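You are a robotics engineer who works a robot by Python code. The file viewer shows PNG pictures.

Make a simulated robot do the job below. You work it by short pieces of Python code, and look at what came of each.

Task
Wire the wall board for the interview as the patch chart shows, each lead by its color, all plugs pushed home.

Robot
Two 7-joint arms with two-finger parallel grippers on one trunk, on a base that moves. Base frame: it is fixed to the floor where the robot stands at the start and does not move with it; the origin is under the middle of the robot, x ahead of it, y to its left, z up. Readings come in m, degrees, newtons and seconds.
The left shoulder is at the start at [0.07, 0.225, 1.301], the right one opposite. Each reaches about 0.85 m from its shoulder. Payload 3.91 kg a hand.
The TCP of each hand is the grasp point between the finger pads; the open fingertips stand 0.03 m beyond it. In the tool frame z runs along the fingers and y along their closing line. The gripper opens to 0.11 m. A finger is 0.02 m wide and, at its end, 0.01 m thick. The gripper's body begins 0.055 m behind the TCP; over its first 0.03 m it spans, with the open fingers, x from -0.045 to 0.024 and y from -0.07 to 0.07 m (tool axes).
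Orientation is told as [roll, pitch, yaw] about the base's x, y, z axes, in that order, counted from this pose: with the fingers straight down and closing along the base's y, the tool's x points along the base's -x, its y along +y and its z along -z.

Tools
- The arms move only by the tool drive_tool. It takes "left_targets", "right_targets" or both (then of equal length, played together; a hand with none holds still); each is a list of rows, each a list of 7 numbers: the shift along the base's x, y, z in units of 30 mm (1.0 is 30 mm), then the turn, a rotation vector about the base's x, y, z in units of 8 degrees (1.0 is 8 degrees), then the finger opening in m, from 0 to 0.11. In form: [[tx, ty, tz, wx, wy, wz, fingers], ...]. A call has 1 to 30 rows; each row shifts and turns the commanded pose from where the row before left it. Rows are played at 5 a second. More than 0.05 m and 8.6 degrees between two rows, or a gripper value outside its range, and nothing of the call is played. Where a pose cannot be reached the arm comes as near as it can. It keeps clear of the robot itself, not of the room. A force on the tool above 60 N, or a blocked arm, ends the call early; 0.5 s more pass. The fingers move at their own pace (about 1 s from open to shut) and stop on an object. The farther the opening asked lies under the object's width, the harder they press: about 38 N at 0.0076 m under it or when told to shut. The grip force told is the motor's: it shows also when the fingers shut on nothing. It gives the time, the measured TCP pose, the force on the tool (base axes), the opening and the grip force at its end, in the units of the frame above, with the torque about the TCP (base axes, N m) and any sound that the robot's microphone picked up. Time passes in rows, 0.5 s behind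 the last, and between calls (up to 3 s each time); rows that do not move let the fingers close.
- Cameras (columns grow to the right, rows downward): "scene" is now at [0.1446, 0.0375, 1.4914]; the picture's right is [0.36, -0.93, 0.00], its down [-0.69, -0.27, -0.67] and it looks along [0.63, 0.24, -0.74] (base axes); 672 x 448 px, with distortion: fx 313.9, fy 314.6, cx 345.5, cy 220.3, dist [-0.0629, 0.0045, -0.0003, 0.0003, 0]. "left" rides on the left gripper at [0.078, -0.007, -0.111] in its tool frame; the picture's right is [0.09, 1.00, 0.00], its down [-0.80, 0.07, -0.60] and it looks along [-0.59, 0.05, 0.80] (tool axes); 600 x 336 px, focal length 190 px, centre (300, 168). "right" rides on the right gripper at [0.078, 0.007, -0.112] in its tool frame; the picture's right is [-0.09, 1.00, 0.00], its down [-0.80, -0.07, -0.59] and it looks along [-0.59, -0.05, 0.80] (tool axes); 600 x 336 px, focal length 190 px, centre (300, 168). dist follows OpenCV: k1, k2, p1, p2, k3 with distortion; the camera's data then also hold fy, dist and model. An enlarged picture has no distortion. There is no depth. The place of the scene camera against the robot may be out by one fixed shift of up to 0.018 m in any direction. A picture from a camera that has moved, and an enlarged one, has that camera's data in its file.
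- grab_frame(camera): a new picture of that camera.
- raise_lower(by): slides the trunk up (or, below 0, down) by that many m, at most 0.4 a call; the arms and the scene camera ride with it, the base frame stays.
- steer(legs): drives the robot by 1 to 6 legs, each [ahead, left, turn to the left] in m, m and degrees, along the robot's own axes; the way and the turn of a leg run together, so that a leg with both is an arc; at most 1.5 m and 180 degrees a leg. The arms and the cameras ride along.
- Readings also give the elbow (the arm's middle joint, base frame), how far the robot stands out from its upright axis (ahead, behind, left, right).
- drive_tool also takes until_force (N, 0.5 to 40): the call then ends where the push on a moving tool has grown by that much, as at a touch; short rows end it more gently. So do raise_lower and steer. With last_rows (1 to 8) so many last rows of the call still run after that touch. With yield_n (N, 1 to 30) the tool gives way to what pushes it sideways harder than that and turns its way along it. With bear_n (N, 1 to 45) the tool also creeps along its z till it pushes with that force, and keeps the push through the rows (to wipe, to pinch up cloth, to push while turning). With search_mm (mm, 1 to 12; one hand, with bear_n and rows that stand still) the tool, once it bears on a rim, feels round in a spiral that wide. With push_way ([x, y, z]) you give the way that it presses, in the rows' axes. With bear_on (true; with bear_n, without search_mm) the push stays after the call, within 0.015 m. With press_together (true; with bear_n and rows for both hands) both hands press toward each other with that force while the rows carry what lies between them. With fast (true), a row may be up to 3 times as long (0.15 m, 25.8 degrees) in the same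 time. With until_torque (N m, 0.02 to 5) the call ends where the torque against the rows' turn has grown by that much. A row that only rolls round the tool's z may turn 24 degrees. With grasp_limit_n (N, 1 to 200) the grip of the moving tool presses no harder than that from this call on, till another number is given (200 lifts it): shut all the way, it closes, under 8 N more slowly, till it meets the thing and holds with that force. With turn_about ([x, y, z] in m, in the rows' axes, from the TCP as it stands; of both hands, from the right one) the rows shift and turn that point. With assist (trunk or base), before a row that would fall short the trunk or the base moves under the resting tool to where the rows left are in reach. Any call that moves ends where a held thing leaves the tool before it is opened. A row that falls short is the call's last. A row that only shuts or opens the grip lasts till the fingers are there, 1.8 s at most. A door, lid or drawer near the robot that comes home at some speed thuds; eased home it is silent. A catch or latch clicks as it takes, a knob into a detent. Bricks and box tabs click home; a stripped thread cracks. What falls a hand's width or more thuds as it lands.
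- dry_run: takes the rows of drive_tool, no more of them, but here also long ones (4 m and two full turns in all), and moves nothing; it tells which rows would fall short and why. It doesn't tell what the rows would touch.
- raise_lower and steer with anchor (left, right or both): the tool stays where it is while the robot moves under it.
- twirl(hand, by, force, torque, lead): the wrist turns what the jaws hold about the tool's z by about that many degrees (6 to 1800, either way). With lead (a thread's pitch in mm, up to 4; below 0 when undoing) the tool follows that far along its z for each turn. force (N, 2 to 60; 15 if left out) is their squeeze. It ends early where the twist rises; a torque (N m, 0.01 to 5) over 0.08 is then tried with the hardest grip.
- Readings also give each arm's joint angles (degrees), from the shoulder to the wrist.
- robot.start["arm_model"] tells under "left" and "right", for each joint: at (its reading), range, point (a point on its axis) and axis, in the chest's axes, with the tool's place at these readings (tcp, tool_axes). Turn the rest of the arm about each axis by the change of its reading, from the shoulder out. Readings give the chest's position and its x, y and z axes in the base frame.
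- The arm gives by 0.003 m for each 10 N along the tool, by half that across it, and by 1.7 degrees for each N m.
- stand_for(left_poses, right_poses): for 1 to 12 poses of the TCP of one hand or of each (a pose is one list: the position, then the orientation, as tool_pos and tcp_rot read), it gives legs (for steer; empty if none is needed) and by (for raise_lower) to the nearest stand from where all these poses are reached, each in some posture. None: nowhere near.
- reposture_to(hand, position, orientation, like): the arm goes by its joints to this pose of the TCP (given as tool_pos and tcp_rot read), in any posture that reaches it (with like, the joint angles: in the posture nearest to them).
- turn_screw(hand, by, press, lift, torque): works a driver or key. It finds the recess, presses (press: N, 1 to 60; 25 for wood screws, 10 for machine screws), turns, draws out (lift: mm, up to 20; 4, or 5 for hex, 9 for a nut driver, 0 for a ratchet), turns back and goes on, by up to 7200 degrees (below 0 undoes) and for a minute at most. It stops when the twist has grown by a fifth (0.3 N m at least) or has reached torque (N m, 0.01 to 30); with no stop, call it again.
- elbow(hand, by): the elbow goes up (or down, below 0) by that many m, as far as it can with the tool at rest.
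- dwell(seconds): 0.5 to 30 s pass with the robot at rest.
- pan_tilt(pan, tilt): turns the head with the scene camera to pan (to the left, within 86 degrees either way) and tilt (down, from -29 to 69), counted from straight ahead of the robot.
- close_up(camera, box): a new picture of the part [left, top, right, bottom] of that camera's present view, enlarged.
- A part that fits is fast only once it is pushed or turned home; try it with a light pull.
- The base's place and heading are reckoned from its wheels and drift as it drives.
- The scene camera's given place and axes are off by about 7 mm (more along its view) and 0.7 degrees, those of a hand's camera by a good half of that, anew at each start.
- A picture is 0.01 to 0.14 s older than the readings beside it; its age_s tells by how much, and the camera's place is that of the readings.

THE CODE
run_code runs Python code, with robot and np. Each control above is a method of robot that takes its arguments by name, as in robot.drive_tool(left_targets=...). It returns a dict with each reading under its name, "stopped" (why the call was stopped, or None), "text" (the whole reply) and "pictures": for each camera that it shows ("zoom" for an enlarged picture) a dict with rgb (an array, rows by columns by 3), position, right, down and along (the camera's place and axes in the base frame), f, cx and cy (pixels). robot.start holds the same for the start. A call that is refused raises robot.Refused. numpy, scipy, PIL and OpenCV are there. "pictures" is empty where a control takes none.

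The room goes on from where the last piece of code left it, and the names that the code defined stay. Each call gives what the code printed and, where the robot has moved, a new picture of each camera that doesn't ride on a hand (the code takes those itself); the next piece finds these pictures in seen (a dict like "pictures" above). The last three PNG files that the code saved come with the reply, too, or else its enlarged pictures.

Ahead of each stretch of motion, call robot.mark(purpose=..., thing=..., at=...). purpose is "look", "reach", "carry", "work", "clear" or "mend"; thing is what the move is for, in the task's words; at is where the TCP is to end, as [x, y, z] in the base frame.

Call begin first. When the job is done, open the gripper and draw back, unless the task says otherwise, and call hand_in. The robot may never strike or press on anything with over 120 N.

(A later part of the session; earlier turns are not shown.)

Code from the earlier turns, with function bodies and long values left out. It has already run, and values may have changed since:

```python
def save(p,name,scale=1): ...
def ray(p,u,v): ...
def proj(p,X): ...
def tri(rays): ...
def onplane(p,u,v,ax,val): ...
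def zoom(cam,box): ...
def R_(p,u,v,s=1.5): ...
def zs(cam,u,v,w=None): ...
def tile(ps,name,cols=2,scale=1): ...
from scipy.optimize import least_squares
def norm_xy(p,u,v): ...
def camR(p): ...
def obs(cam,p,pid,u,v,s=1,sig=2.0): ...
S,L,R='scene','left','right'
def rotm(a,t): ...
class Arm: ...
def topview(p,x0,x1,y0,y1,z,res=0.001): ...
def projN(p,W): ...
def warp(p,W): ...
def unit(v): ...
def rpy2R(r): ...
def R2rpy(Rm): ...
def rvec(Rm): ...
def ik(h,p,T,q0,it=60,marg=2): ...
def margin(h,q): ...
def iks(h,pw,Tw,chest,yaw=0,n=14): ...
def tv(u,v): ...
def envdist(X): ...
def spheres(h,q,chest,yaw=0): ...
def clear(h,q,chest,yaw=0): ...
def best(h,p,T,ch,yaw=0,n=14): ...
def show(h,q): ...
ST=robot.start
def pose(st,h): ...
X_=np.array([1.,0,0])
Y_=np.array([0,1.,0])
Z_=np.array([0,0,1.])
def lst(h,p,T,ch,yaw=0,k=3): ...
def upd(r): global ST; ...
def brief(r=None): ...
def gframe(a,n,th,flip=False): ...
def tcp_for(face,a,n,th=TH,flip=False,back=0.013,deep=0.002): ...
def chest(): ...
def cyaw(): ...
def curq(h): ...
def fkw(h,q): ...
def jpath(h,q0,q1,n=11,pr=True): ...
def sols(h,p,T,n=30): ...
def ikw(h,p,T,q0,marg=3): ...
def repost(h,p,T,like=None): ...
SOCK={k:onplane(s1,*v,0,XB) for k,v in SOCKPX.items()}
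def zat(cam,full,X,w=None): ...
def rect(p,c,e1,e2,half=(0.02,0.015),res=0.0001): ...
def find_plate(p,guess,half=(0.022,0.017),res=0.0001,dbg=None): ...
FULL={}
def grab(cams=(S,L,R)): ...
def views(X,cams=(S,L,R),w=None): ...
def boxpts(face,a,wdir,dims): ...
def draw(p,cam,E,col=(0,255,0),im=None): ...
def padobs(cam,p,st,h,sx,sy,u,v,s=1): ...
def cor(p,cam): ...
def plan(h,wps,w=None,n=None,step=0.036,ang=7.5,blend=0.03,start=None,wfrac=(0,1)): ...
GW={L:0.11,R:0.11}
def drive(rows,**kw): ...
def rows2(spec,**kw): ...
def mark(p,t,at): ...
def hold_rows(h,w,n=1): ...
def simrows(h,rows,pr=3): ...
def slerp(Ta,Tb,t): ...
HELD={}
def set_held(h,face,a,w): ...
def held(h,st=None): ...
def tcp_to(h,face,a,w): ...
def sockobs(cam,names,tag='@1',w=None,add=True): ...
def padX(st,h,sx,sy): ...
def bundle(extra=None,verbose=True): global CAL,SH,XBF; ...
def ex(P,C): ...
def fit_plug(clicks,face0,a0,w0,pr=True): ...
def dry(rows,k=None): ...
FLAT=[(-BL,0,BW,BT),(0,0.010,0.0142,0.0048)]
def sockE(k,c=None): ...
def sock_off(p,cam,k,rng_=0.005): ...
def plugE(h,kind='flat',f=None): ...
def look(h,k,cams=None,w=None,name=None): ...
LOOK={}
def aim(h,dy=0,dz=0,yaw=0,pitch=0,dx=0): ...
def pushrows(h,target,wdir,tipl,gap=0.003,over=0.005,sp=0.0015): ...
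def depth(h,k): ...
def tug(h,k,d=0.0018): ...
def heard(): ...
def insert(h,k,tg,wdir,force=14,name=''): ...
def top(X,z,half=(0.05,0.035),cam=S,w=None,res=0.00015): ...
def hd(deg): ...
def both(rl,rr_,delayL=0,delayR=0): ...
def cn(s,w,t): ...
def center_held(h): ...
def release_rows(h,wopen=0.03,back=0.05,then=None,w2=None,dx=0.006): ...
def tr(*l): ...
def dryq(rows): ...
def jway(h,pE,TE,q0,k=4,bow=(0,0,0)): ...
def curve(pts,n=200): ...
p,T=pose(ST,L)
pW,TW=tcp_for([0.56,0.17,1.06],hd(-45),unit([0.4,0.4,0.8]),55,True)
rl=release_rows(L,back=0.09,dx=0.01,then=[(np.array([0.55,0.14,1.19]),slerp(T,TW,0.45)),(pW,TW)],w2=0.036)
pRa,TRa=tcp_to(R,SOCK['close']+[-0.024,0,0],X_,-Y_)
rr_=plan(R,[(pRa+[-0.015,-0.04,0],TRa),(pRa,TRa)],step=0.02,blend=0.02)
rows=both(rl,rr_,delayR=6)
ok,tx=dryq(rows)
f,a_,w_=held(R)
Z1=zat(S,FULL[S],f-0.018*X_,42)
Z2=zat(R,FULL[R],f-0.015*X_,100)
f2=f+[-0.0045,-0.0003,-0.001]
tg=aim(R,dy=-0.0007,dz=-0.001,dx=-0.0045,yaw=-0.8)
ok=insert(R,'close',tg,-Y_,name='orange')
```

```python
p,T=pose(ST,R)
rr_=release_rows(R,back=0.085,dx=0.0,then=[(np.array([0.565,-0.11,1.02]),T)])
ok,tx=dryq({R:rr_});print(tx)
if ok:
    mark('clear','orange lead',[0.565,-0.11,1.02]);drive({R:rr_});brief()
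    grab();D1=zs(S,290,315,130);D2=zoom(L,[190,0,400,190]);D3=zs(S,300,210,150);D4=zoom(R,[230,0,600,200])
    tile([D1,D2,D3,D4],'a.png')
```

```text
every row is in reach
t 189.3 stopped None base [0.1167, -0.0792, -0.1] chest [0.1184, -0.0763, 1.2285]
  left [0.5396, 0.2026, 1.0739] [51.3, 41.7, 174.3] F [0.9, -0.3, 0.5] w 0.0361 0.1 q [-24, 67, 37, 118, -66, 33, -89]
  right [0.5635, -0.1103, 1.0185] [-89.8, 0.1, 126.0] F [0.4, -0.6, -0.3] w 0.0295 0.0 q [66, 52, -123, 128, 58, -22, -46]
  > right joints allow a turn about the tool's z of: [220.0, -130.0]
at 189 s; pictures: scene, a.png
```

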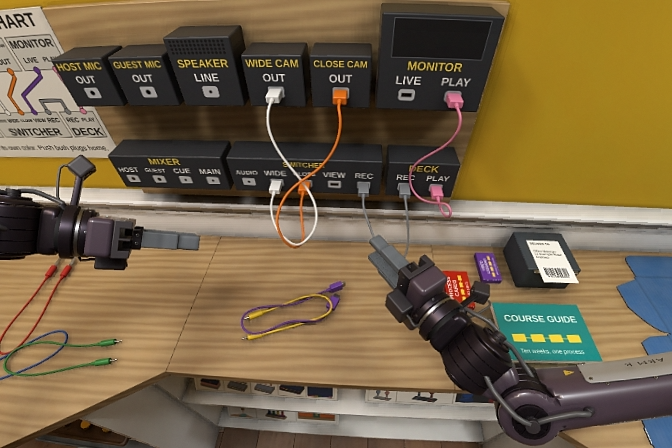

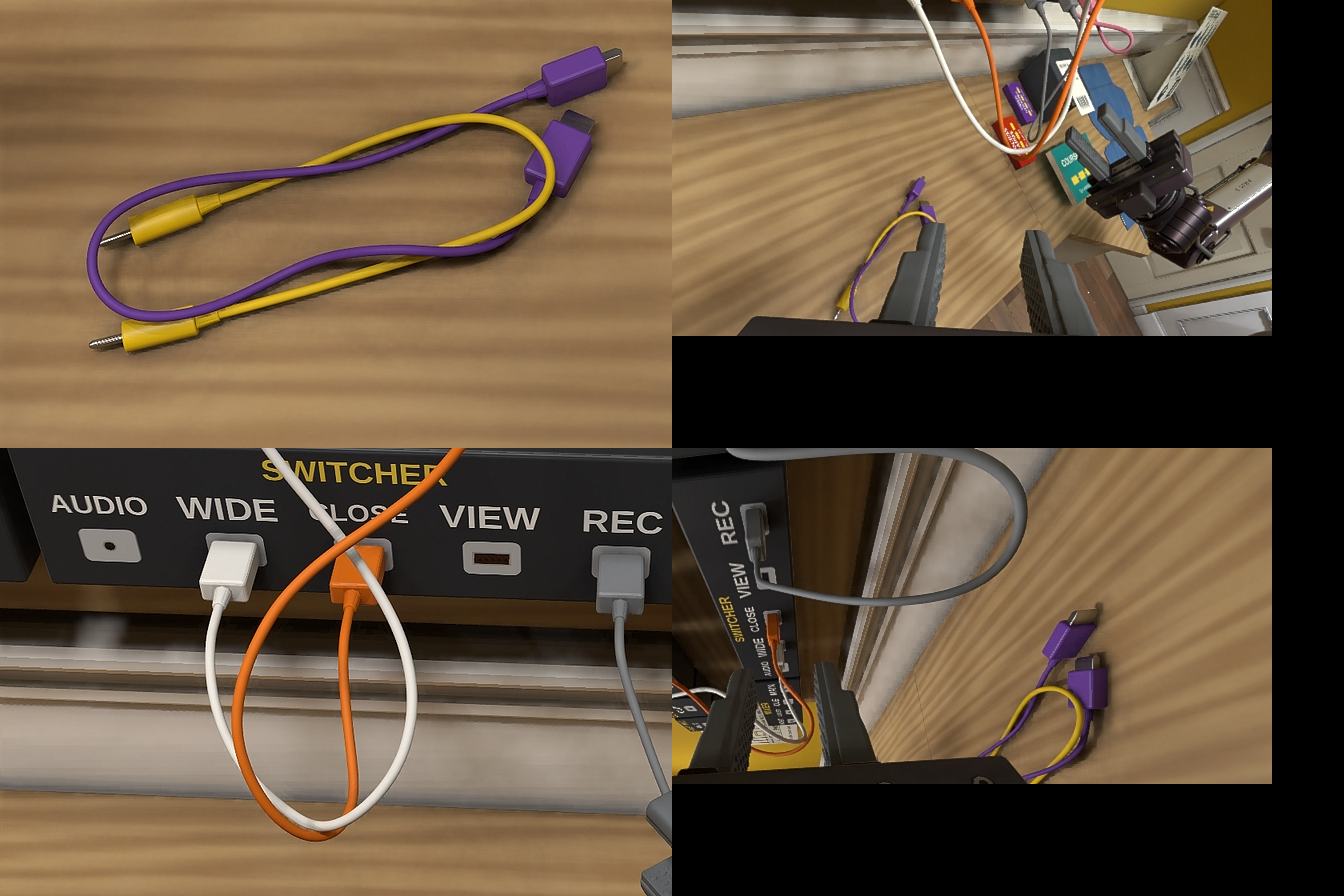

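```python
def match(cam1,p1,uvs,cam2,p2,pts,name=''):
    cv=curve(pts);out=[]
    for uv in uvs:
        r1=ray(cor(p1,cam1),*uv);c=[tri([r1,ray(cor(p2,cam2),*x)]) for x in cv];k=int(np.argmin([e[0] for X,e in c]));print(name,uv,c[k][0],round(c[k][1][0],4),cv[k].round());out.append(c[k][0])
    return out
match(R,D4,[(140,270),(130,292),(110,304)],S,D3,[(352,150),(344,220),(352,310),(345,375),(315,392),(270,362),(238,280),(255,190)],'orange')
match(L,D2,[(290,105),(320,140),(350,151)],S,D3,[(219,155),(210,210),(228,290),(270,350),(325,379),(385,335),(412,250)],'white')
match(L,D2,[(181,300),(186,275),(200,250)],S,D1,[(90,260),(120,208),(190,181),(290,173),(380,160),(450,130),(520,95)],'purple')
match(L,D2,[(245,212),(215,228),(197,255)],S,D1,[(220,198),(300,166),(390,130),(470,118),(530,135),(550,180)],'yellow')
D5=zs(S,255,325,50);D6=zoom(L,[190,130,290,200]);tile([D5,D6],'a.png')
```

```text
orange (140, 270) [0.6238 0.072  1.0011] 0.0001 [251. 330.]
orange (130, 292) [0.5899 0.0295 1.0129] 0.0 [340. 381.]
orange (110, 304) [0.586  0.0556 1.0333] 0.0 [262. 350.]
white (290, 105) [0.6343 0.0821 1.0171] 0.0 [225. 282.]
white (320, 140) [0.6128 0.0314 0.9903] 0.0 [349. 372.]
white (350, 151) [0.5897 0.0354 1.0135] 0.0 [324. 379.]
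purple (181, 300) [0.5584 0.1498 0.8306] 0.0001 [134. 199.]
purple (186, 275) [0.5784 0.1215 0.8144] 0.0001 [222. 177.]
purple (200, 250) [0.597  0.0765 0.7922] 0.0 [342. 168.]
yellow (245, 212) [ 0.6107 -0.0012  0.8103] 0.0006 [519. 128.]
yellow (215, 228) [0.6104 0.0503 0.807 ] 0.0001 [403. 126.]
yellow (197, 255) [0.5925 0.0901 0.8033] 0.0 [306. 163.]
at 189 s; pictures: a.png
```

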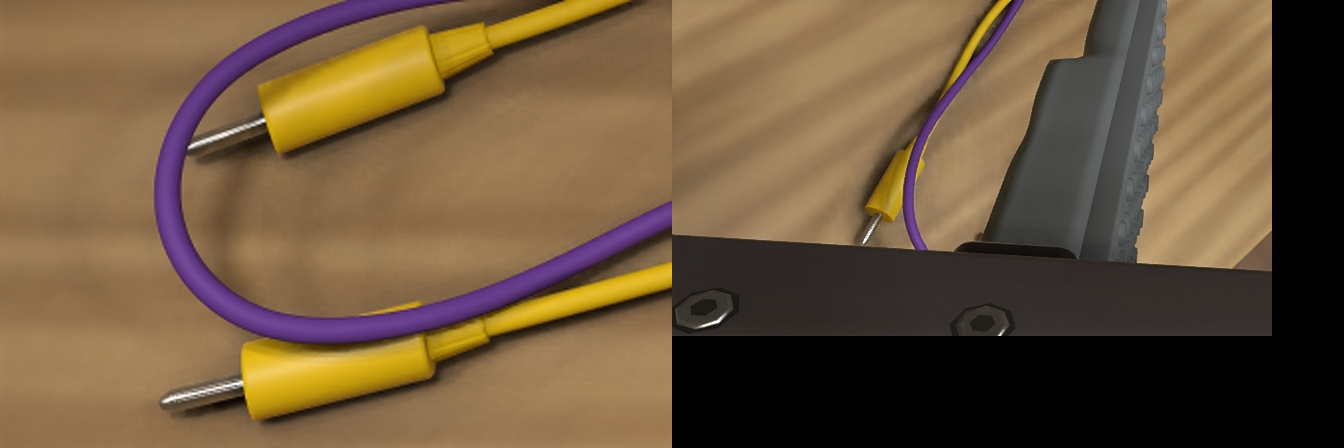

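```python
c5=cor(D5,S);yf=onplane(c5,272,120,2,0.804);yr=onplane(c5,436,60,2,0.804);print('Y1',yf,yr,np.linalg.norm(yf-yr));print('tip',onplane(c5,186,152,2,0.804),'relief',onplane(c5,489,38,2,0.804))
print('Y2',onplane(c5,252,380,2,0.804),onplane(c5,428,340,2,0.804),onplane(c5,160,404,2,0.804))
print('Y1 face, two views',tr((S,D5,268,122),(L,D6,207,213)),'tip',tr((S,D5,186,152),(L,D6,191,244)))
PC=match(L,D6,[(249,247),(239,215),(239,180),(249,140),(268,105),(300,65),(330,25)],S,D1,[(110,300),(91,262),(100,228),(130,201),(190,181),(290,173),(380,160),(450,130),(520,95)],'purple')
YC=[onplane(cor(D1,S),u,v,2,0.802) for u,v in[(222,198),(260,185),(300,167),(340,150)]];print(np.array(YC))
ax=unit(yf-yr);print(np.degrees(np.arctan2(ax[1],ax[0])))
for th in(55,48):
    p_,T_=tcp_for(yf,ax,Z_,th,True);ss=sols(R,p_,T_);print(th,[show(R,q) for q in ss[:9:3]],[round(clear(R,q,chest()),3) for q in ss[:9:3]])
```

```text
Y1 [0.5571 0.1556 0.804 ] [0.5692 0.1308 0.804 ] 0.027538386736396206
tip [0.5508 0.1683 0.804 ] relief [0.5736 0.1228 0.804 ]
Y2 [0.5133 0.1471 0.804 ] [0.5212 0.1207 0.804 ] [0.5088 0.1606 0.804 ]
Y1 face, two views (array([0.5571, 0.1558, 0.8042]), [0.000571957982419177, 0.0005719579824192893]) tip (array([0.5507, 0.168 , 0.8046]), [0.00020146829835878543, 0.0002014682983589341])
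purple (249, 247) [0.5391 0.1606 0.8317] 0.0001 [ 94. 241.]
purple (239, 215) [0.5509 0.1567 0.8317] 0.0002 [111. 214.]
purple (239, 180) [0.5618 0.1474 0.8285] 0.0002 [143. 194.]
purple (249, 140) [0.5732 0.1308 0.8204] 0.0 [194. 180.]
purple (268, 105) [0.582  0.1101 0.8104] 0.0001 [252. 175.]
purple (300, 65) [0.5905 0.0821 0.8018] 0.0001 [324. 170.]
purple (330, 25) [0.6003 0.0549 0.7982] 0.0001 [391. 157.]
[[0.5753 0.1229 0.802 ]
 [0.5821 0.108  0.802 ]
 [0.5913 0.0926 0.802 ]
 [0.6003 0.0767 0.802 ]]
116.02753632841058
55 ['[74, -7, -125, 49, -9, 47, -119] m16', '[78, -11, -143, 47, 20, 46, -94] m3'] [np.float64(0.027), np.float64(0.027)]
48 ['[74, -8, -114, 49, -31, 39, -134] m15', '[78, -8, -124, 52, -16, 42, -121] m14', '[57, -19, -43, 16, -75, -12, 167] m3'] [np.float64(0.04), np.float64(0.039), np.float64(0.018)]
at 189 s; pictures: none, as the robot has not moved
```

```python
yf=onplane(c5,252,380,2,0.804);yr=onplane(c5,428,340,2,0.804);ax=unit(yf-yr);print(yf,np.degrees(np.arctan2(ax[1],ax[0])))
for th in(55,50):
    p_,T_=tcp_for(yf,ax,Z_,th,True);ss=sols(R,p_,T_);print(th,[show(R,q) for q in ss[:9:3]])
for k in('audio','main'):
  for ang in(0,15,30,45,60):
    n_=np.array([0,-np.sin(np.radians(ang)),np.cos(np.radians(ang))])
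    for th in(55,48):
      p_,T_=tcp_for(SOCK[k],X_,n_,th,True);ss=sols(R,p_,T_);print(k,ang,th,[show(R,q) for q in ss[:6:3]])
```

```text
[0.5133 0.1471 0.804 ] 106.6349076946272
55 ['[63, 8, -100, 71, -31, 21, -136] m31', '[69, 7, -110, 72, -20, 24, -127] m30', '[45, 5, -68, 64, -57, 4, -160] m11']
50 ['[67, 7, -103, 72, -32, 18, -132] m29', '[75, 4, -116, 74, -18, 21, -120] m27', '[46, 4, -67, 65, -59, -2, -158] m13']
audio 0 55 ['[62, -18, -71, 65, -8, -85, -100] m4', '[61, -18, -72, 66, -2, -85, -106] m4']
audio 0 48 []
audio 15 55 ['[60, -12, -70, 73, -15, -78, -83] m10', '[58, -13, -70, 74, -2, -78, -96] m10']
audio 15 48 ['[60, -15, -60, 69, -34, -77, -74] m8', '[63, -15, -61, 68, -42, -75, -65] m7']
audio 30 55 ['[59, -6, -71, 80, -10, -69, -74] m17', '[56, -7, -70, 80, -4, -70, -81] m16']
audio 30 48 ['[72, -6, -73, 75, -46, -58, -37] m17', '[59, -7, -63, 78, -31, -66, -63] m15']
audio 45 55 ['[64, 1, -79, 84, -9, -60, -52] m23', '[53, -2, -72, 84, 4, -60, -75] m21']
audio 45 48 ['[73, 2, -82, 83, -29, -50, -31] m25', '[61, 1, -71, 84, -22, -55, -50] m24']
audio 60 55 ['[72, 5, -93, 87, 1, -52, -33] m27', '[90, 1, -109, 86, -10, -50, -2] m23']
audio 60 48 ['[70, 8, -87, 87, -8, -44, -32] m30', '[83, 7, -100, 87, -10, -42, -14] m29']
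main 0 55 []
main 0 48 []
main 15 55 []
main 15 48 []
main 30 55 ['[65, -20, -75, 61, -12, -65, -68] m3', '[59, -21, -72, 62, 2, -66, -84] m2']
main 30 48 ['[72, -20, -73, 57, -36, -57, -47] m2', '[62, -20, -66, 60, -20, -64, -69] m2']
main 45 55 ['[76, -14, -89, 67, -21, -54, -29] m8', '[54, -16, -72, 67, 11, -57, -81] m6']
main 45 48 ['[70, -12, -79, 67, -23, -50, -40] m11', '[56, -14, -67, 69, -8, -55, -69] m8']
main 60 55 ['[74, -10, -95, 71, -2, -50, -28] m13', '[54, -12, -77, 70, 15, -48, -68] m11']
main 60 48 ['[82, -8, -99, 72, -12, -41, -12] m15', '[50, -10, -68, 73, 3, -44, -69] m12']
at 189 s; pictures: none, as the robot has not moved
```

```python
DIM={'small':(0.0275,0.012,0.014,0.0035),'big':(0.030,0.015,0.030,0.00635)}
def cylE(face,a,kind,n=10):
    bl,bd,pl,pd=DIM[kind];a=unit(a);e1=unit(np.cross(a,[0.3,0.2,0.9]));e2=np.cross(a,e1);E=[]
    for s,r in((-bl,bd/2),(0,bd/2),(pl-pd/2,pd/2)):
        pts=[face+a*s+r*(np.cos(t)*e1+np.sin(t)*e2) for t in np.linspace(0,2*np.pi,17)];E+=list(zip(pts[1:],pts[:-1]))
    return E+[(face-a*(bl+0.010),face+a*pl)]
def plugE(h,kind='flat',f=None):
    f_,a_,w_=held(h);f_=f_ if f is None else f
    return boxpts(f_,a_,w_,FLAT) if kind=='flat' else cylE(f_,a_,kind)
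face=yf;side=np.cross(ax,Z_);print(side)
pG,TG=tcp_for(face,ax,Z_,52,True,back=0.010,deep=-0.0023)
print('lowest corner',(pG+TG@[-0.0095,0,0.03]))
p,T=pose(ST,R);pre=pG+0.02*side+[0,0,0.05]
rr_=plan(R,[(np.array([0.50,-0.02,0.92]),slerp(T,TG,0.55)),(pre+[-0.02,-0.02,0.0],slerp(T,TG,0.95)),(pre,TG)],0.02)
pW,TW=tcp_for([0.55,0.37,0.99],-Z_,hd(110),55,True)
rl=plan(L,[(pW,TW)],0.04)
rows=both(rl,rr_);ok,tx=dryq(rows);print(tx);simrows(R,rr_,0);simrows(L,rl,0)
if ok:
    mark('reach','yellow lead',pG);drive(rows);brief()
    grab();V=views(face-0.012*ax,(S,R,L),w={S:84,R:150,L:60});E=cylE(face,ax,'small')
    tile([draw(V[c],c,E) for c in V],'a.png')
```

```text
[ 0.9581  0.2863 -0.    ]
lowest corner [0.5179 0.1319 0.7988]
every row is in reach
right least clearance [ 0.063 10.   ] least margin 7 end [94, -5, -140, 76, 13, 25, -91] m7
left least clearance [ 0.118 19.   ] least margin 3 end [-18, 93, 20, 85, -81, 36, 20] m3
t 194.0 stopped None base [0.1167, -0.0792, -0.1] chest [0.1205, -0.0742, 1.2327]
  left [0.544, 0.3854, 1.0275] [0.1, -34.8, -70.2] F [0.0, 0.4, -0.3] w 0.0398 0.1 q [-40, 90, 45, 87, -84, 33, 20]
  right [0.5442, 0.1204, 0.8782] [-0.1, 52.3, -73.2] F [-0.1, 0.0, -0.1] w 0.0196 0.0 q [89, 1, -128, 78, -1, 26, -103]
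  > left joints allow a turn about the tool's z of: [190.0, -150.0]
  > right joints allow a turn about the tool's z of: [340.0, -80.0]
at 194 s; pictures: scene, a.png
```

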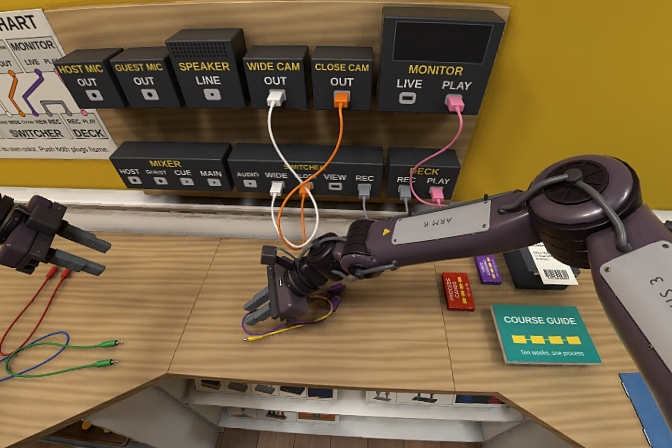

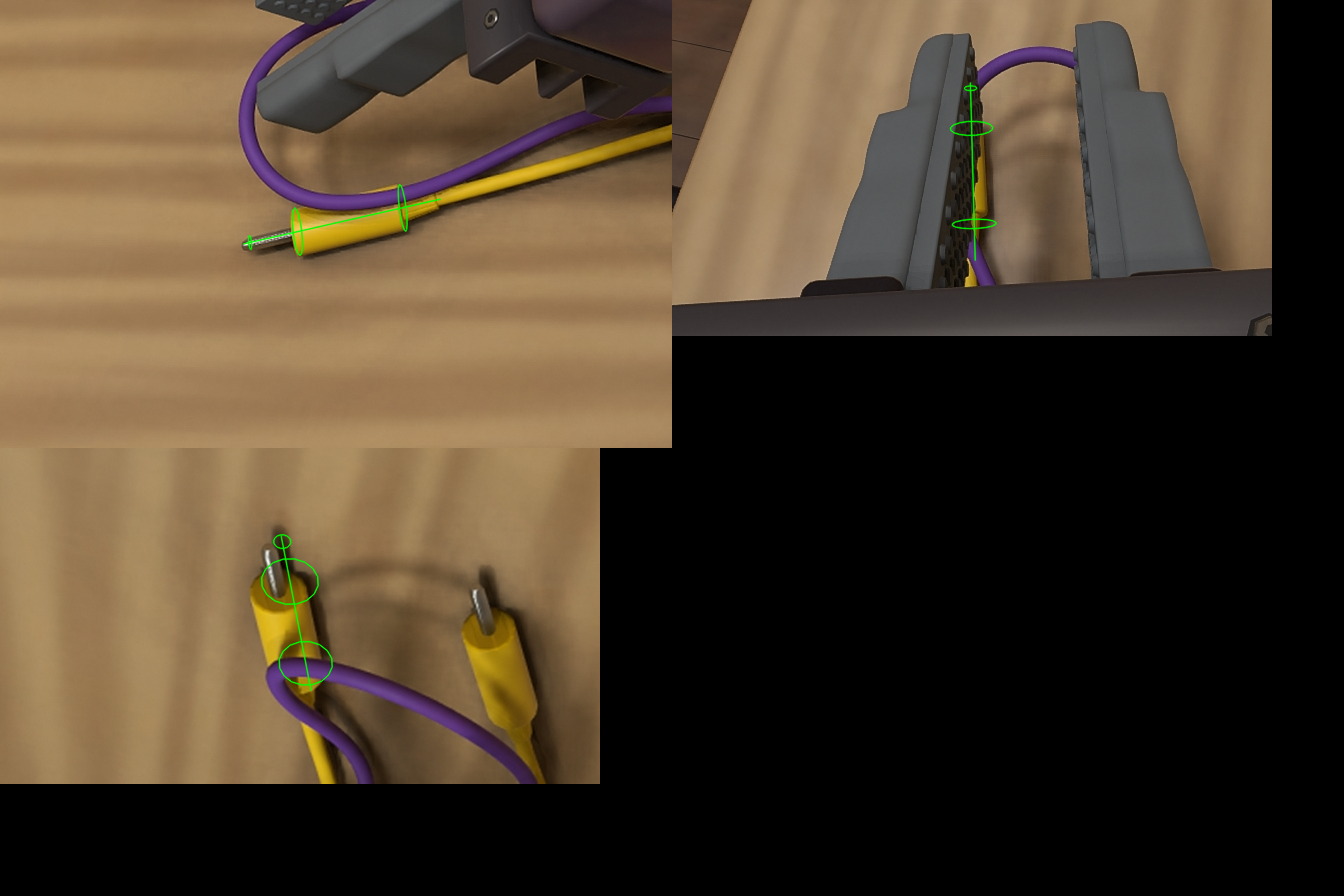

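```python
PC2=match(L,V[L],[(420,245),(350,222),(300,217),(274,230),(285,252),(310,268),(345,295),(365,330)],S,V[S],[(300,30),(262,70),(246,120),(262,170),(300,196),(350,202),(410,192),(480,165),(550,132),(620,110),(670,103)],'purple')
for X in PC2+PC:print('along',round((X-face)@ax*1e3),'side',round((X-face)@side*1e3),'up',round((X[2]-0.804)*1e3))
print(tr((S,V[S],244,244),(L,V[L],268,98)),tr((S,V[S],296,232),(L,V[L],278,142)))
```

```text
purple (420, 245) [0.5421 0.1595 0.8313] 0.0 [257.  79.]
purple (350, 222) [0.5274 0.1583 0.8298] 0.0 [247. 135.]
purple (300, 217) [0.5195 0.1289 0.8109] 0.0 [365. 201.]
purple (274, 230) [0.5139 0.1398 0.8239] 0.0 [308. 198.]
purple (285, 252) [0.5161 0.1501 0.8357] 0.0 [261. 168.]
purple (310, 268) [0.5248 0.1115 0.8112] 0.0 [434. 184.]
purple (345, 295) [0.5349 0.0982 0.8067] 0.0001 [495. 158.]
purple (365, 330) [0.5423 0.0857 0.8066] 0.0 [546. 134.]
along 4 side 31 up 27
along 7 side 17 up 26
along -19 side 1 up 7
along -7 side -2 up 20
along 2 side 4 up 32
along -37 side 1 up 7
along -53 side 7 up 3
along -67 side 10 up 3
along 6 side 29 up 28
along -2 side 39 up 28
along -14 side 47 up 24
along -33 side 53 up 16
along -55 side 55 up 6
along -84 side 55 up -2
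along -113 side 57 up -6
(array([0.5077, 0.1592, 0.8068]), [0.0004239466556961344, 0.0004239466556959978]) (array([0.5117, 0.1464, 0.8068]), [0.0003243893575998965, 0.00032438935760004524])
at 194 s; pictures: none, as the robot has not moved
```

```python
p0=pG.copy()
A_=p0+0.020*side+0.001*ax+[0,0,0.030];B_=p0+0.020*side+0.007*ax+[0,0,0.0135];C_=p0+0.007*ax-0.002*side+[0,0,0.0135]
r1=plan(R,[(A_,TG),(B_,TG)],0.011,step=0.008,blend=0.006)
GW[R]=0.011;r2=plan(R,[(C_,TG)],0.032,step=0.006,start=(B_,TG));GW[R]=0.02
drive({R:r1+r2},until_force=6);brief()
grab();V=views(face-0.012*ax,(S,R,L),w={S:84,R:150,L:60})
tile([draw(V[c],c,E) for c in V],'a.png')
```

```text
t 197.3 stopped None base [0.1167, -0.0792, -0.1] chest [0.1194, -0.0742, 1.2303]
  left [0.5443, 0.3854, 1.0273] [-0.2, -34.9, -70.2] F [-0.3, 0.4, -0.3] w 0.0398 0.0 q [-40, 90, 45, 87, -84, 33, 20]
  right [0.5181, 0.1211, 0.8371] [-0.1, 51.4, -73.7] F [-0.6, 0.1, -0.8] w 0.0316 0.2 q [83, 1, -128, 78, -3, 21, -107]
  > right joints allow a turn about the tool's z of: [340.0, -80.0]
at 197 s; pictures: scene, a.png
```

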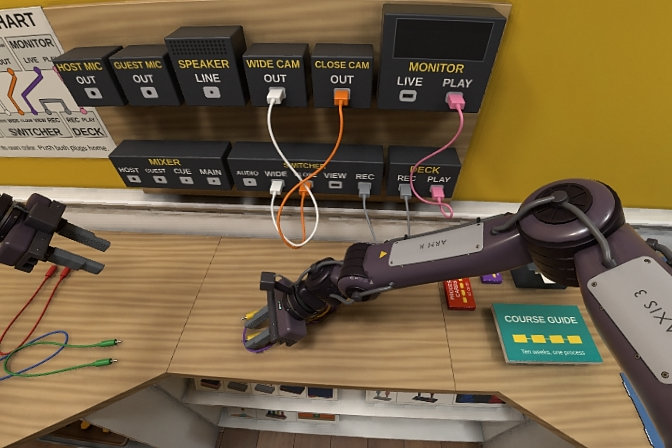

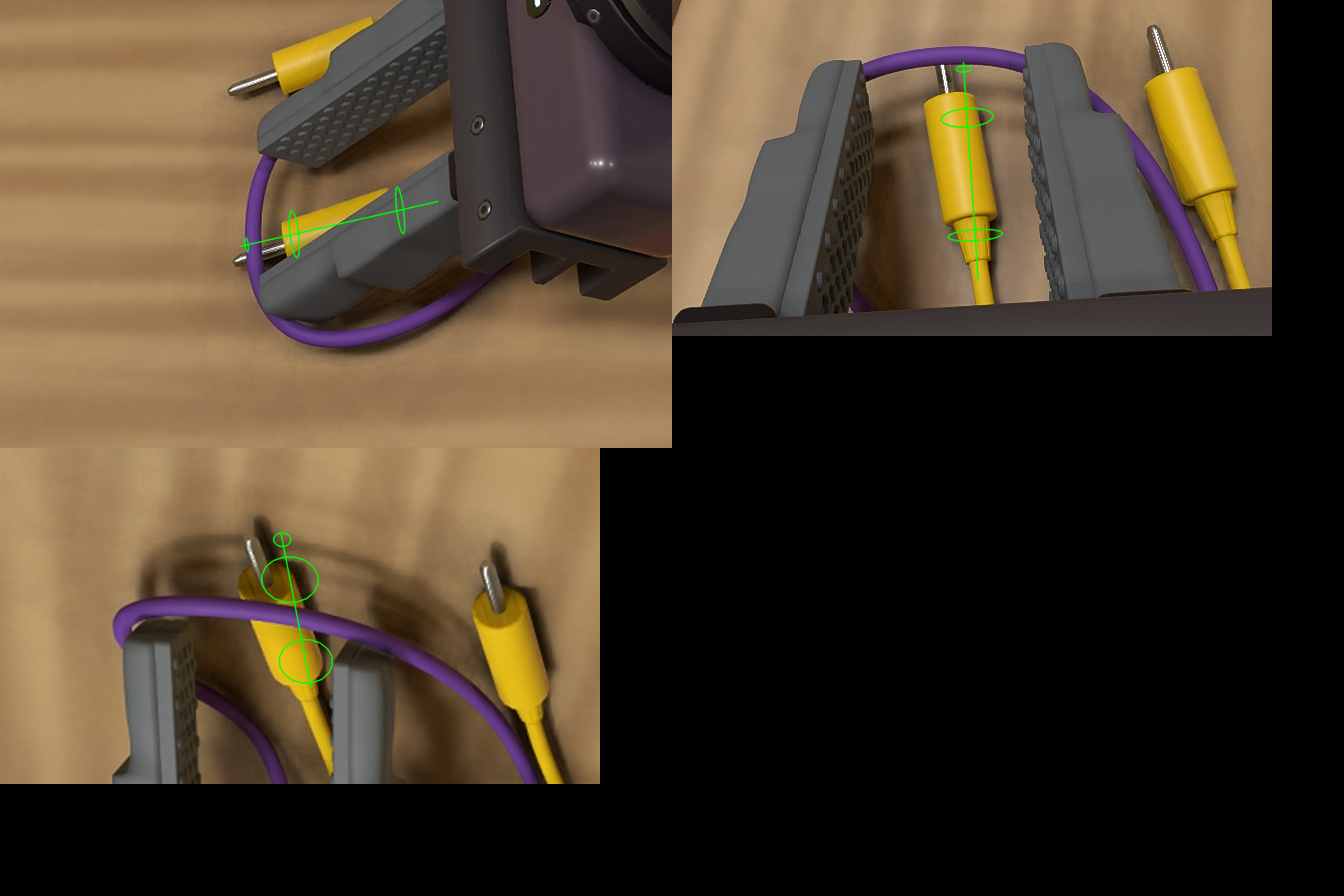

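```python
def fit_round(clicks,face0,a0,pr=True,zfix=None):
    a0=unit(a0);e1=unit(np.cross(a0,[0.3,0.2,0.9]));e2=np.cross(a0,e1);cs=[(cor(p,c),s,np.array([u,v],float)) for c,p,s,u,v in clicks]
    def res(x):
        a=unit(a0+x[3]*e1+x[4]*e2);r=[(proj(p,x[:3]+s*a)-uv)/2 for p,s,uv in cs]+[x[3:]/0.5]
        if zfix is not None:r.append([(x[2]-zfix)/0.0005,a[2]/0.01])
        return np.concatenate(r)
    s=least_squares(res,np.r_[face0,0,0],x_scale=[.001]*3+[.02]*2);a=unit(a0+s.x[3]*e1+s.x[4]*e2)
    if pr:print('face',s.x[:3],'a',a,'heading',round(np.degrees(np.arctan2(a[1],a[0])),1),'rms px',round(2*np.sqrt(np.mean(s.fun[:2*len(cs)]**2)),1))
    return s.x[:3],a
face,ax=fit_round([(S,V[S],0.0135,234,263),(S,V[S],0,287,242),(R,V[R],0,277,103),(R,V[R],-0.0275,298,219),(R,V[R],-0.0375,307,262)],face,ax,zfix=0.8045)
ax=unit(ax*[1,1,0]);face[2]=0.804
E=cylE(face,ax,'small');ims=[draw(V[c],c,E) for c in(S,R)]
pG,TG=tcp_for(face,ax,Z_,52,True,back=0.010,deep=-0.0025)
drive({R:plan(R,[(pG,TG)],0.024,step=0.005)},until_force=8);brief()
drive({R:hold_rows(R,0.0)});brief()
set_held(R,face,ax,Z_);center_held(R);print(HELD[R])
grab();V=views(face-0.012*ax,(S,R),w={S:66,R:110});tile(ims+[draw(V[c],c,plugE(R,'small')) for c in V],'a.png')
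```

```text
face [0.5095 0.1488 0.8051] a [-0.3799  0.925  -0.0055] heading 112.3 rms px 2.9
t 198.9 stopped None base [0.1167, -0.0792, -0.1] chest [0.1193, -0.0743, 1.2304]
  left [0.5444, 0.3853, 1.0272] [-0.2, -34.9, -70.2] F [0.3, -0.2, 0.3] w 0.0398 0.0 q [-40, 90, 45, 87, -84, 33, 20]
  right [0.522, 0.1184, 0.8271] [0.0, 52.4, -67.4] F [1.0, 0.3, 4.9] w 0.0238 0.1 q [82, -1, -129, 72, -2, 30, -111]
  > right joints allow a turn about the tool's z of: [350.0, -80.0]
t 199.8 stopped None base [0.1167, -0.0792, -0.1] chest [0.119, -0.0745, 1.2303]
  left [0.5442, 0.3854, 1.0273] [-0.2, -34.9, -70.2] F [-0.1, -0.5, 0.1] w 0.0398 0.0 q [-40, 90, 45, 86, -84, 33, 20]
  right [0.5219, 0.1172, 0.827] [0.1, 52.7, -67.4] F [-0.1, -1.2, 5.1] w 0.0103 38.2 q [82, -1, -129, 72, -2, 30, -111]
  > right joints allow a turn about the tool's z of: [350.0, -80.0]
(array([0.0023, 0.    , 0.041 ]), array([0.606 , 0.    , 0.7955]), array([ 0.7955,  0.    , -0.606 ]))
at 200 s; pictures: scene, a.png
```

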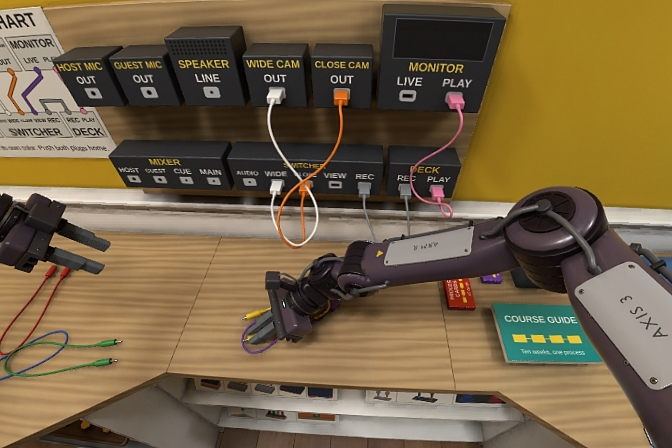

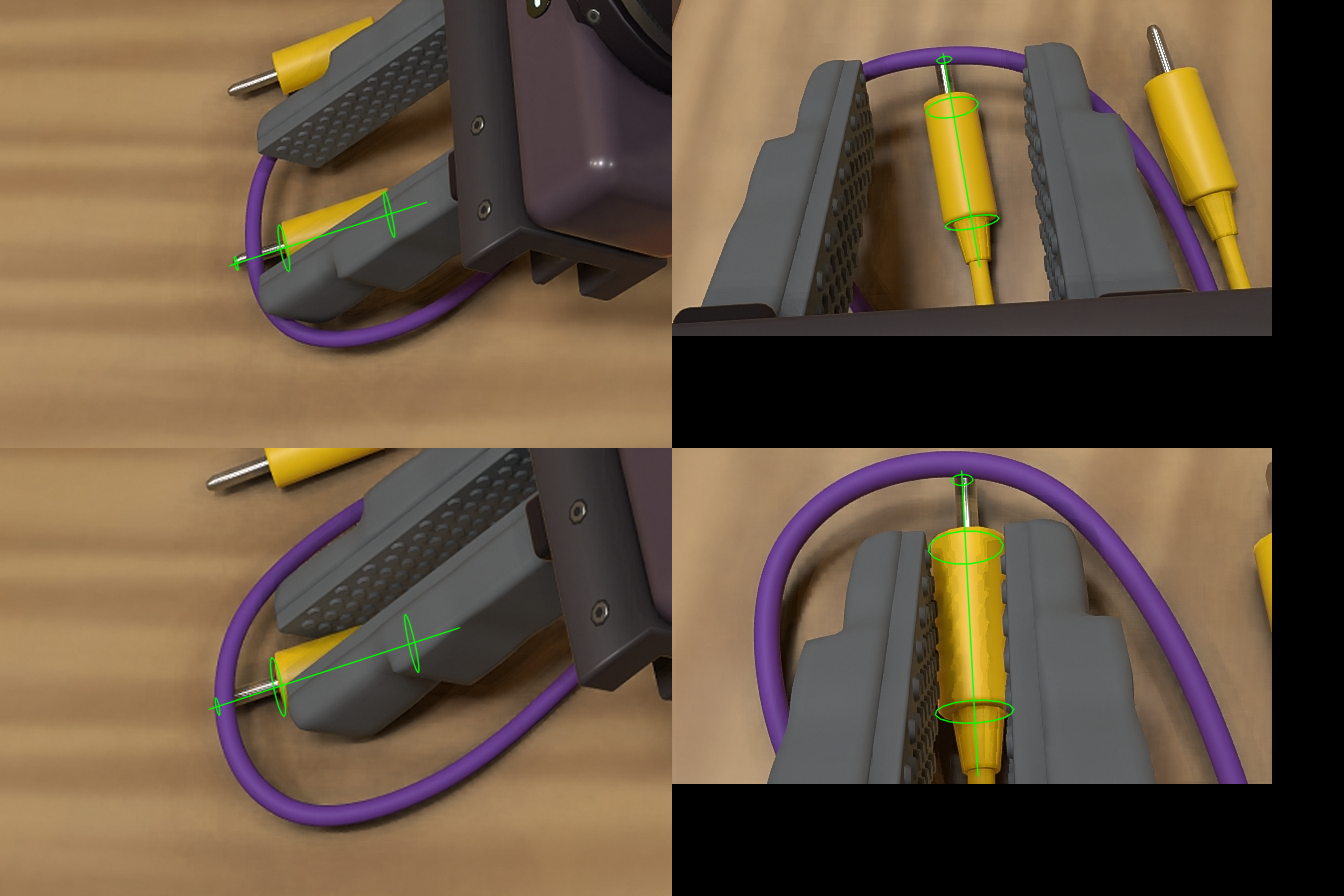

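```python
ZD=0.800;f_,a_,w_=HELD[R];HELD[R]=(f_+0.002*w_,a_,w_)
p,T=pose(ST,R)
pH,TH_=tcp_to(R,[0.63,0.20,1.22],X_,-Y_)
p1,T1=tcp_to(R,[0.525,0.125,0.88],hd(95),Z_);p2,T2=tcp_to(R,[0.55,0.15,1.02],hd(40),unit([0.3,-0.4,0.85]))
rows=plan(R,[(p-0.018*ax+[0,0,0.012],T),(p1,T1),(p2,T2),(pH+[-0.03,-0.01,-0.06],slerp(T2,TH_,0.9)),(pH,TH_)],step=0.027,blend=0.015,ang=8.2)
ok,tx=dryq({R:rows});print(len(rows),tx);simrows(R,rows,0)
if ok:
    mark('carry','yellow lead',pH);drive({R:rows});brief()
```

```text
23 every row is in reach
right least clearance [0.043 0.   ] least margin 18 end [77, 1, -86, 102, 16, -61, -26] m24
t 204.9 stopped None base [0.1167, -0.0792, -0.1] chest [0.1192, -0.074, 1.2305]
  left [0.5442, 0.3853, 1.0278] [-0.2, -34.9, -70.2] F [-0.9, 0.0, -0.3] w 0.0398 0.1 q [-40, 90, 45, 87, -84, 33, 20]
  right [0.5957, 0.1798, 1.2186] [-90.1, 0.0, 127.7] F [-0.4, 0.3, -0.7] w 0.0102 38.2 q [77, 2, -86, 103, 17, -61, -26]
  > right joints allow a turn about the tool's z of: [90.0, -170.0]
at 205 s; pictures: scene
```

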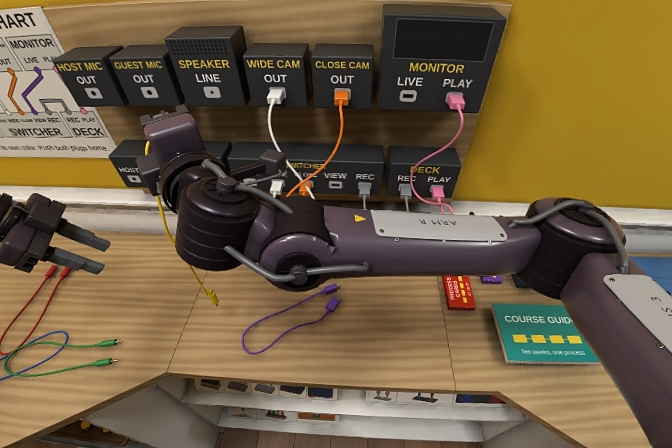

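```python
grab();Xd=np.array([0.565,0.19,0.895])
V=views(Xd,(S,L),w={S:84,L:110});tile([V[S],V[L]],'a.png')
```

```text
at 209 s; pictures: a.png
```

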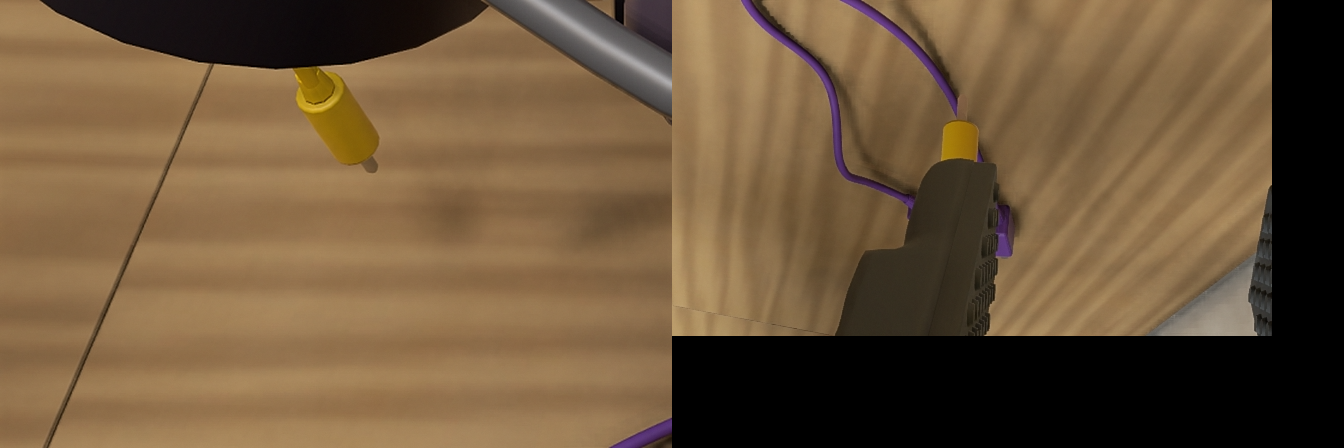

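```python
fd,ad=fit_round([(S,V[S],-0.0275,320,92),(S,V[S],0,359,146),(S,V[S],0.013,371,166),(L,V[L],0,288,128),(L,V[L],0.013,290,101)],Xd,-Z_)
E=cylE(fd,ad,'small');nn=hd(110)
pD,TD=tcp_for(fd,ad,nn,55,True,back=0.013,deep=0.003)
rl=plan(L,[(pD+0.07*nn+[0,0,0.015],TD),(pD+0.03*nn,TD)],0.04)
ok,tx=dryq({L:rl});print(tx)
if ok:
    mark('reach',"yellow lead's second plug",pD);drive({L:rl});brief()
    grab();V=views(fd-0.01*ad,(S,L),w={S:60,L:100});tile([draw(V[c],c,E) for c in V],'a.png')
```

```text
face [0.5784 0.1918 0.8922] a [-0.238  -0.0955 -0.9666] heading -158.1 rms px 33.3
every row is in reach
t 214.5 stopped None base [0.1167, -0.0792, -0.1] chest [0.121, -0.0752, 1.2295]
  left [0.5719, 0.2357, 0.9285] [-18.1, -34.2, -59.6] F [0.1, 0.2, -0.2] w 0.0398 0.0 q [-54, 112, 28, 98, -38, 42, 60]
  right [0.5967, 0.1801, 1.2182] [-90.1, 0.0, 127.7] F [-0.6, 0.6, -0.5] w 0.0102 37.5 q [77, 1, -86, 102, 17, -61, -26]
  > left joints allow a turn about the tool's z of: [270.0, -110.0]
at 215 s; pictures: scene, a.png
```

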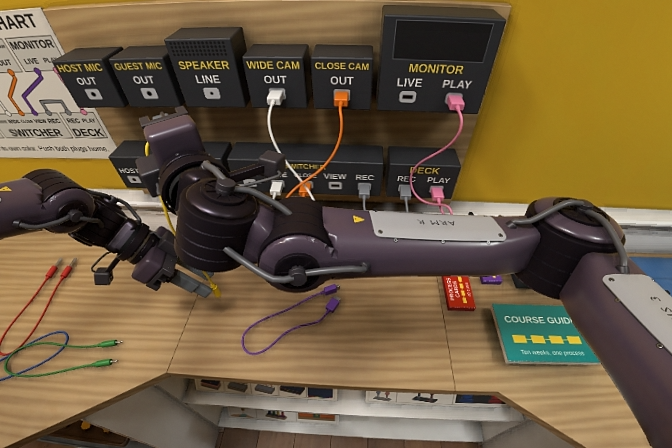

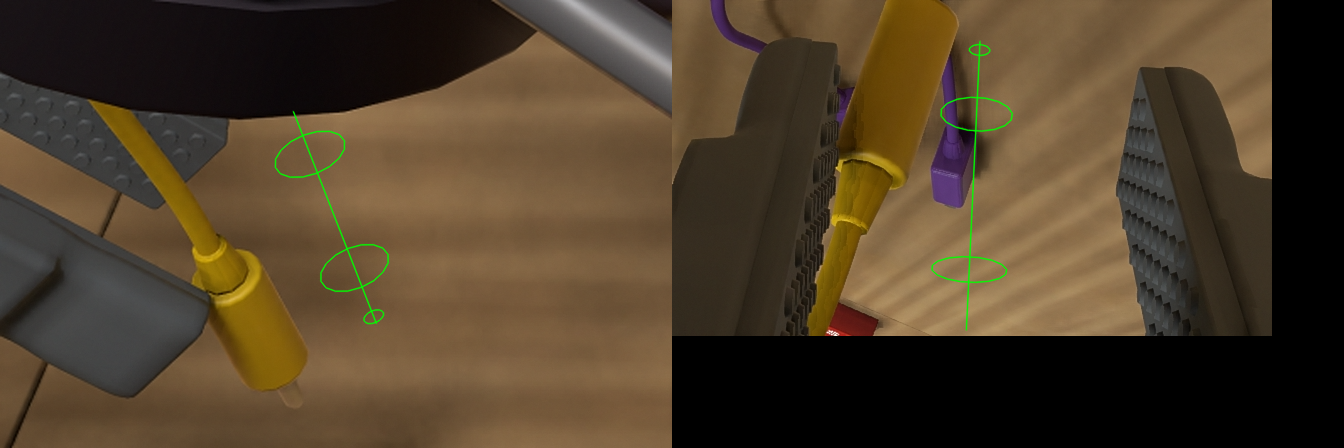

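```python
grab();V=views([0.56,0.203,0.885],(S,L),w={S:60,L:130});tile([V[c] for c in V],'a.png');print({c:V[c]['age_s'] for c in V})
```

```text
{'scene': 0.025, 'left': 0.023}
at 215 s; pictures: a.png
```

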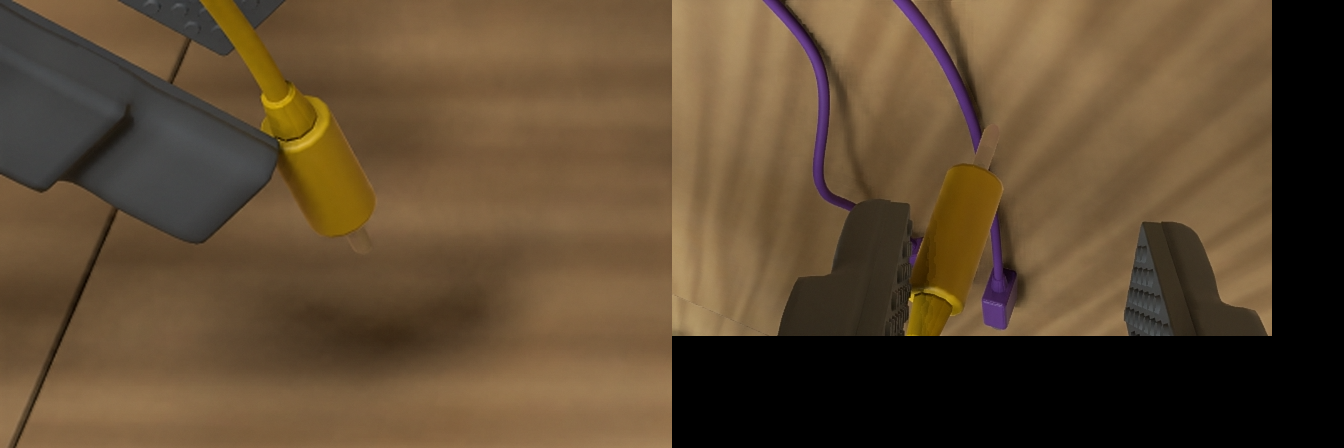

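```python
fd,ad=fit_round([(S,V[S],-0.0275,296,124),(S,V[S],0,340,209),(S,V[S],0.013,360,247),(S,V[S],-0.0375,278,97),(L,V[L],0,303,182),(L,V[L],0.013,320,129),(L,V[L],-0.0275,265,301)],[0.56,0.2,0.88],-Z_)
E=cylE(fd,ad,'small');tile([draw(V[c],c,E) for c in V],'a.png')
pD,TD=tcp_for(fd,ad,nn,55,True,back=0.013,deep=0.003);p,T=pose(ST,L);print(T.T@(fd-p),pD-p,np.degrees(rvec(TD@T.T)))
```

```text
face [0.5616 0.2029 0.8866] a [-0.0171  0.0018 -0.9999] heading 173.9 rms px 2.3
[ 0.0045 -0.0094  0.0532] [-0.0145 -0.0195 -0.0042] [  5.7196 -12.8239  -0.127 ]
at 215 s; pictures: a.png
```

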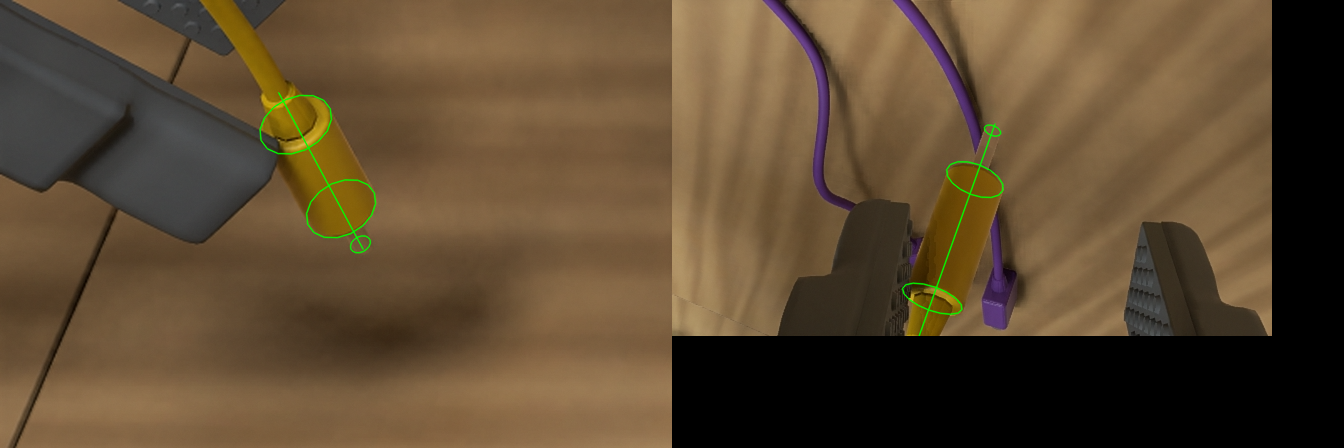

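```python
nn=unit(nn-ad*(ad@nn))
rows=plan(L,[(pD+0.018*nn,TD),(pD,TD)],step=0.01,ang=5,blend=0.006)+hold_rows(L,0.0)
drive({L:rows});brief();set_held(L,fd,ad,nn);center_held(L);print(HELD[L])
grab();V=views(fd-0.01*ad,(S,L),w={S:60,L:100});tile([draw(V[c],c,plugE(L,'small')) for c in V],'b.png')
nR=np.array([0,-np.sin(np.radians(25)),np.cos(np.radians(25))])
pLa,TLa=tcp_to(L,SOCK['main']+[-0.026,0,0],X_,Y_)
pRa,TRa=tcp_to(R,[0.615,0.14,1.01],X_,unit([0,-0.6,0.8]))
rows=rows2({L:([(pLa+[-0.05,0.02,-0.03],slerp(pose(ST,L)[1],TLa,0.75)),(pLa,TLa)],),R:([(pRa+[-0.01,0,0.08],slerp(pose(ST,R)[1],TRa,0.6)),(pRa,TRa)],)})
ok,tx=dryq(rows);print(tx);simrows(L,rows[L],0);simrows(R,rows[R],0)
if ok and 0.009<ST['left_grip_width']<0.0125:
    mark('carry','yellow lead',pLa);drive(rows);brief()
    grab();tile(look(L,'main',cams=(S,L,R),w={S:66,L:100,R:70}),'a.png')
```

```text
t 217.2 stopped None base [0.1167, -0.0792, -0.1] chest [0.1206, -0.0753, 1.2295]
  left [0.5594, 0.2162, 0.9236] [-1.3, -34.4, -69.3] F [0.1, -0.5, -0.5] w 0.0101 37.6 q [-47, 103, 24, 111, -38, 22, 55]
  right [0.5968, 0.1799, 1.2182] [-90.1, 0.0, 127.7] F [0.4, -0.2, 0.8] w 0.0102 38.4 q [77, 1, -86, 102, 17, -61, -26]
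  > left joints allow a turn about the tool's z of: [250.0, -120.0]
(array([ 0.01 , -0.   ,  0.038]), array([0.5713, 0.    , 0.8208]), array([ 0.8208, -0.    , -0.5713]))
every row is in reach
left least clearance [ 0.089 13.   ] least margin 20 end [-20, 62, 5, 108, -6, 22, -32] m36
right least clearance [0.151 0.   ] least margin 25 end [60, 2, -82, 101, -22, -77, -45] m25
t 220.5 stopped None base [0.1167, -0.0792, -0.1] chest [0.1205, -0.0749, 1.2307]
  left [0.6637, 0.2369, 1.0345] [90.4, -0.3, -124.6] F [-1.2, -0.2, -0.1] w 0.0101 37.5 q [-21, 60, 7, 108, -7, 22, -34]
  right [0.5798, 0.1282, 1.0262] [-51.1, 39.4, 141.8] F [-0.3, -0.1, 0.2] w 0.0102 37.7 q [60, 3, -82, 102, -21, -77, -45]
  > left joints allow a turn about the tool's z of: [150.0, -240.0]
  > right joints allow a turn about the tool's z of: [180.0, -200.0]
scene main socket shift mm [-0.  -0.1 -0. ] score 0.64 tip px [344. 208.] face px [319. 255.]
left main socket shift mm [-0.  -1.8 -0.9] score 0.6 tip px [302. 134.] face px [299. 218.]
right main socket shift mm [ 0.  -0.6  1.6] score 0.56 tip px [297. 134.] face px [292. 218.]
at 220 s; pictures: scene, b.png, a.png
```

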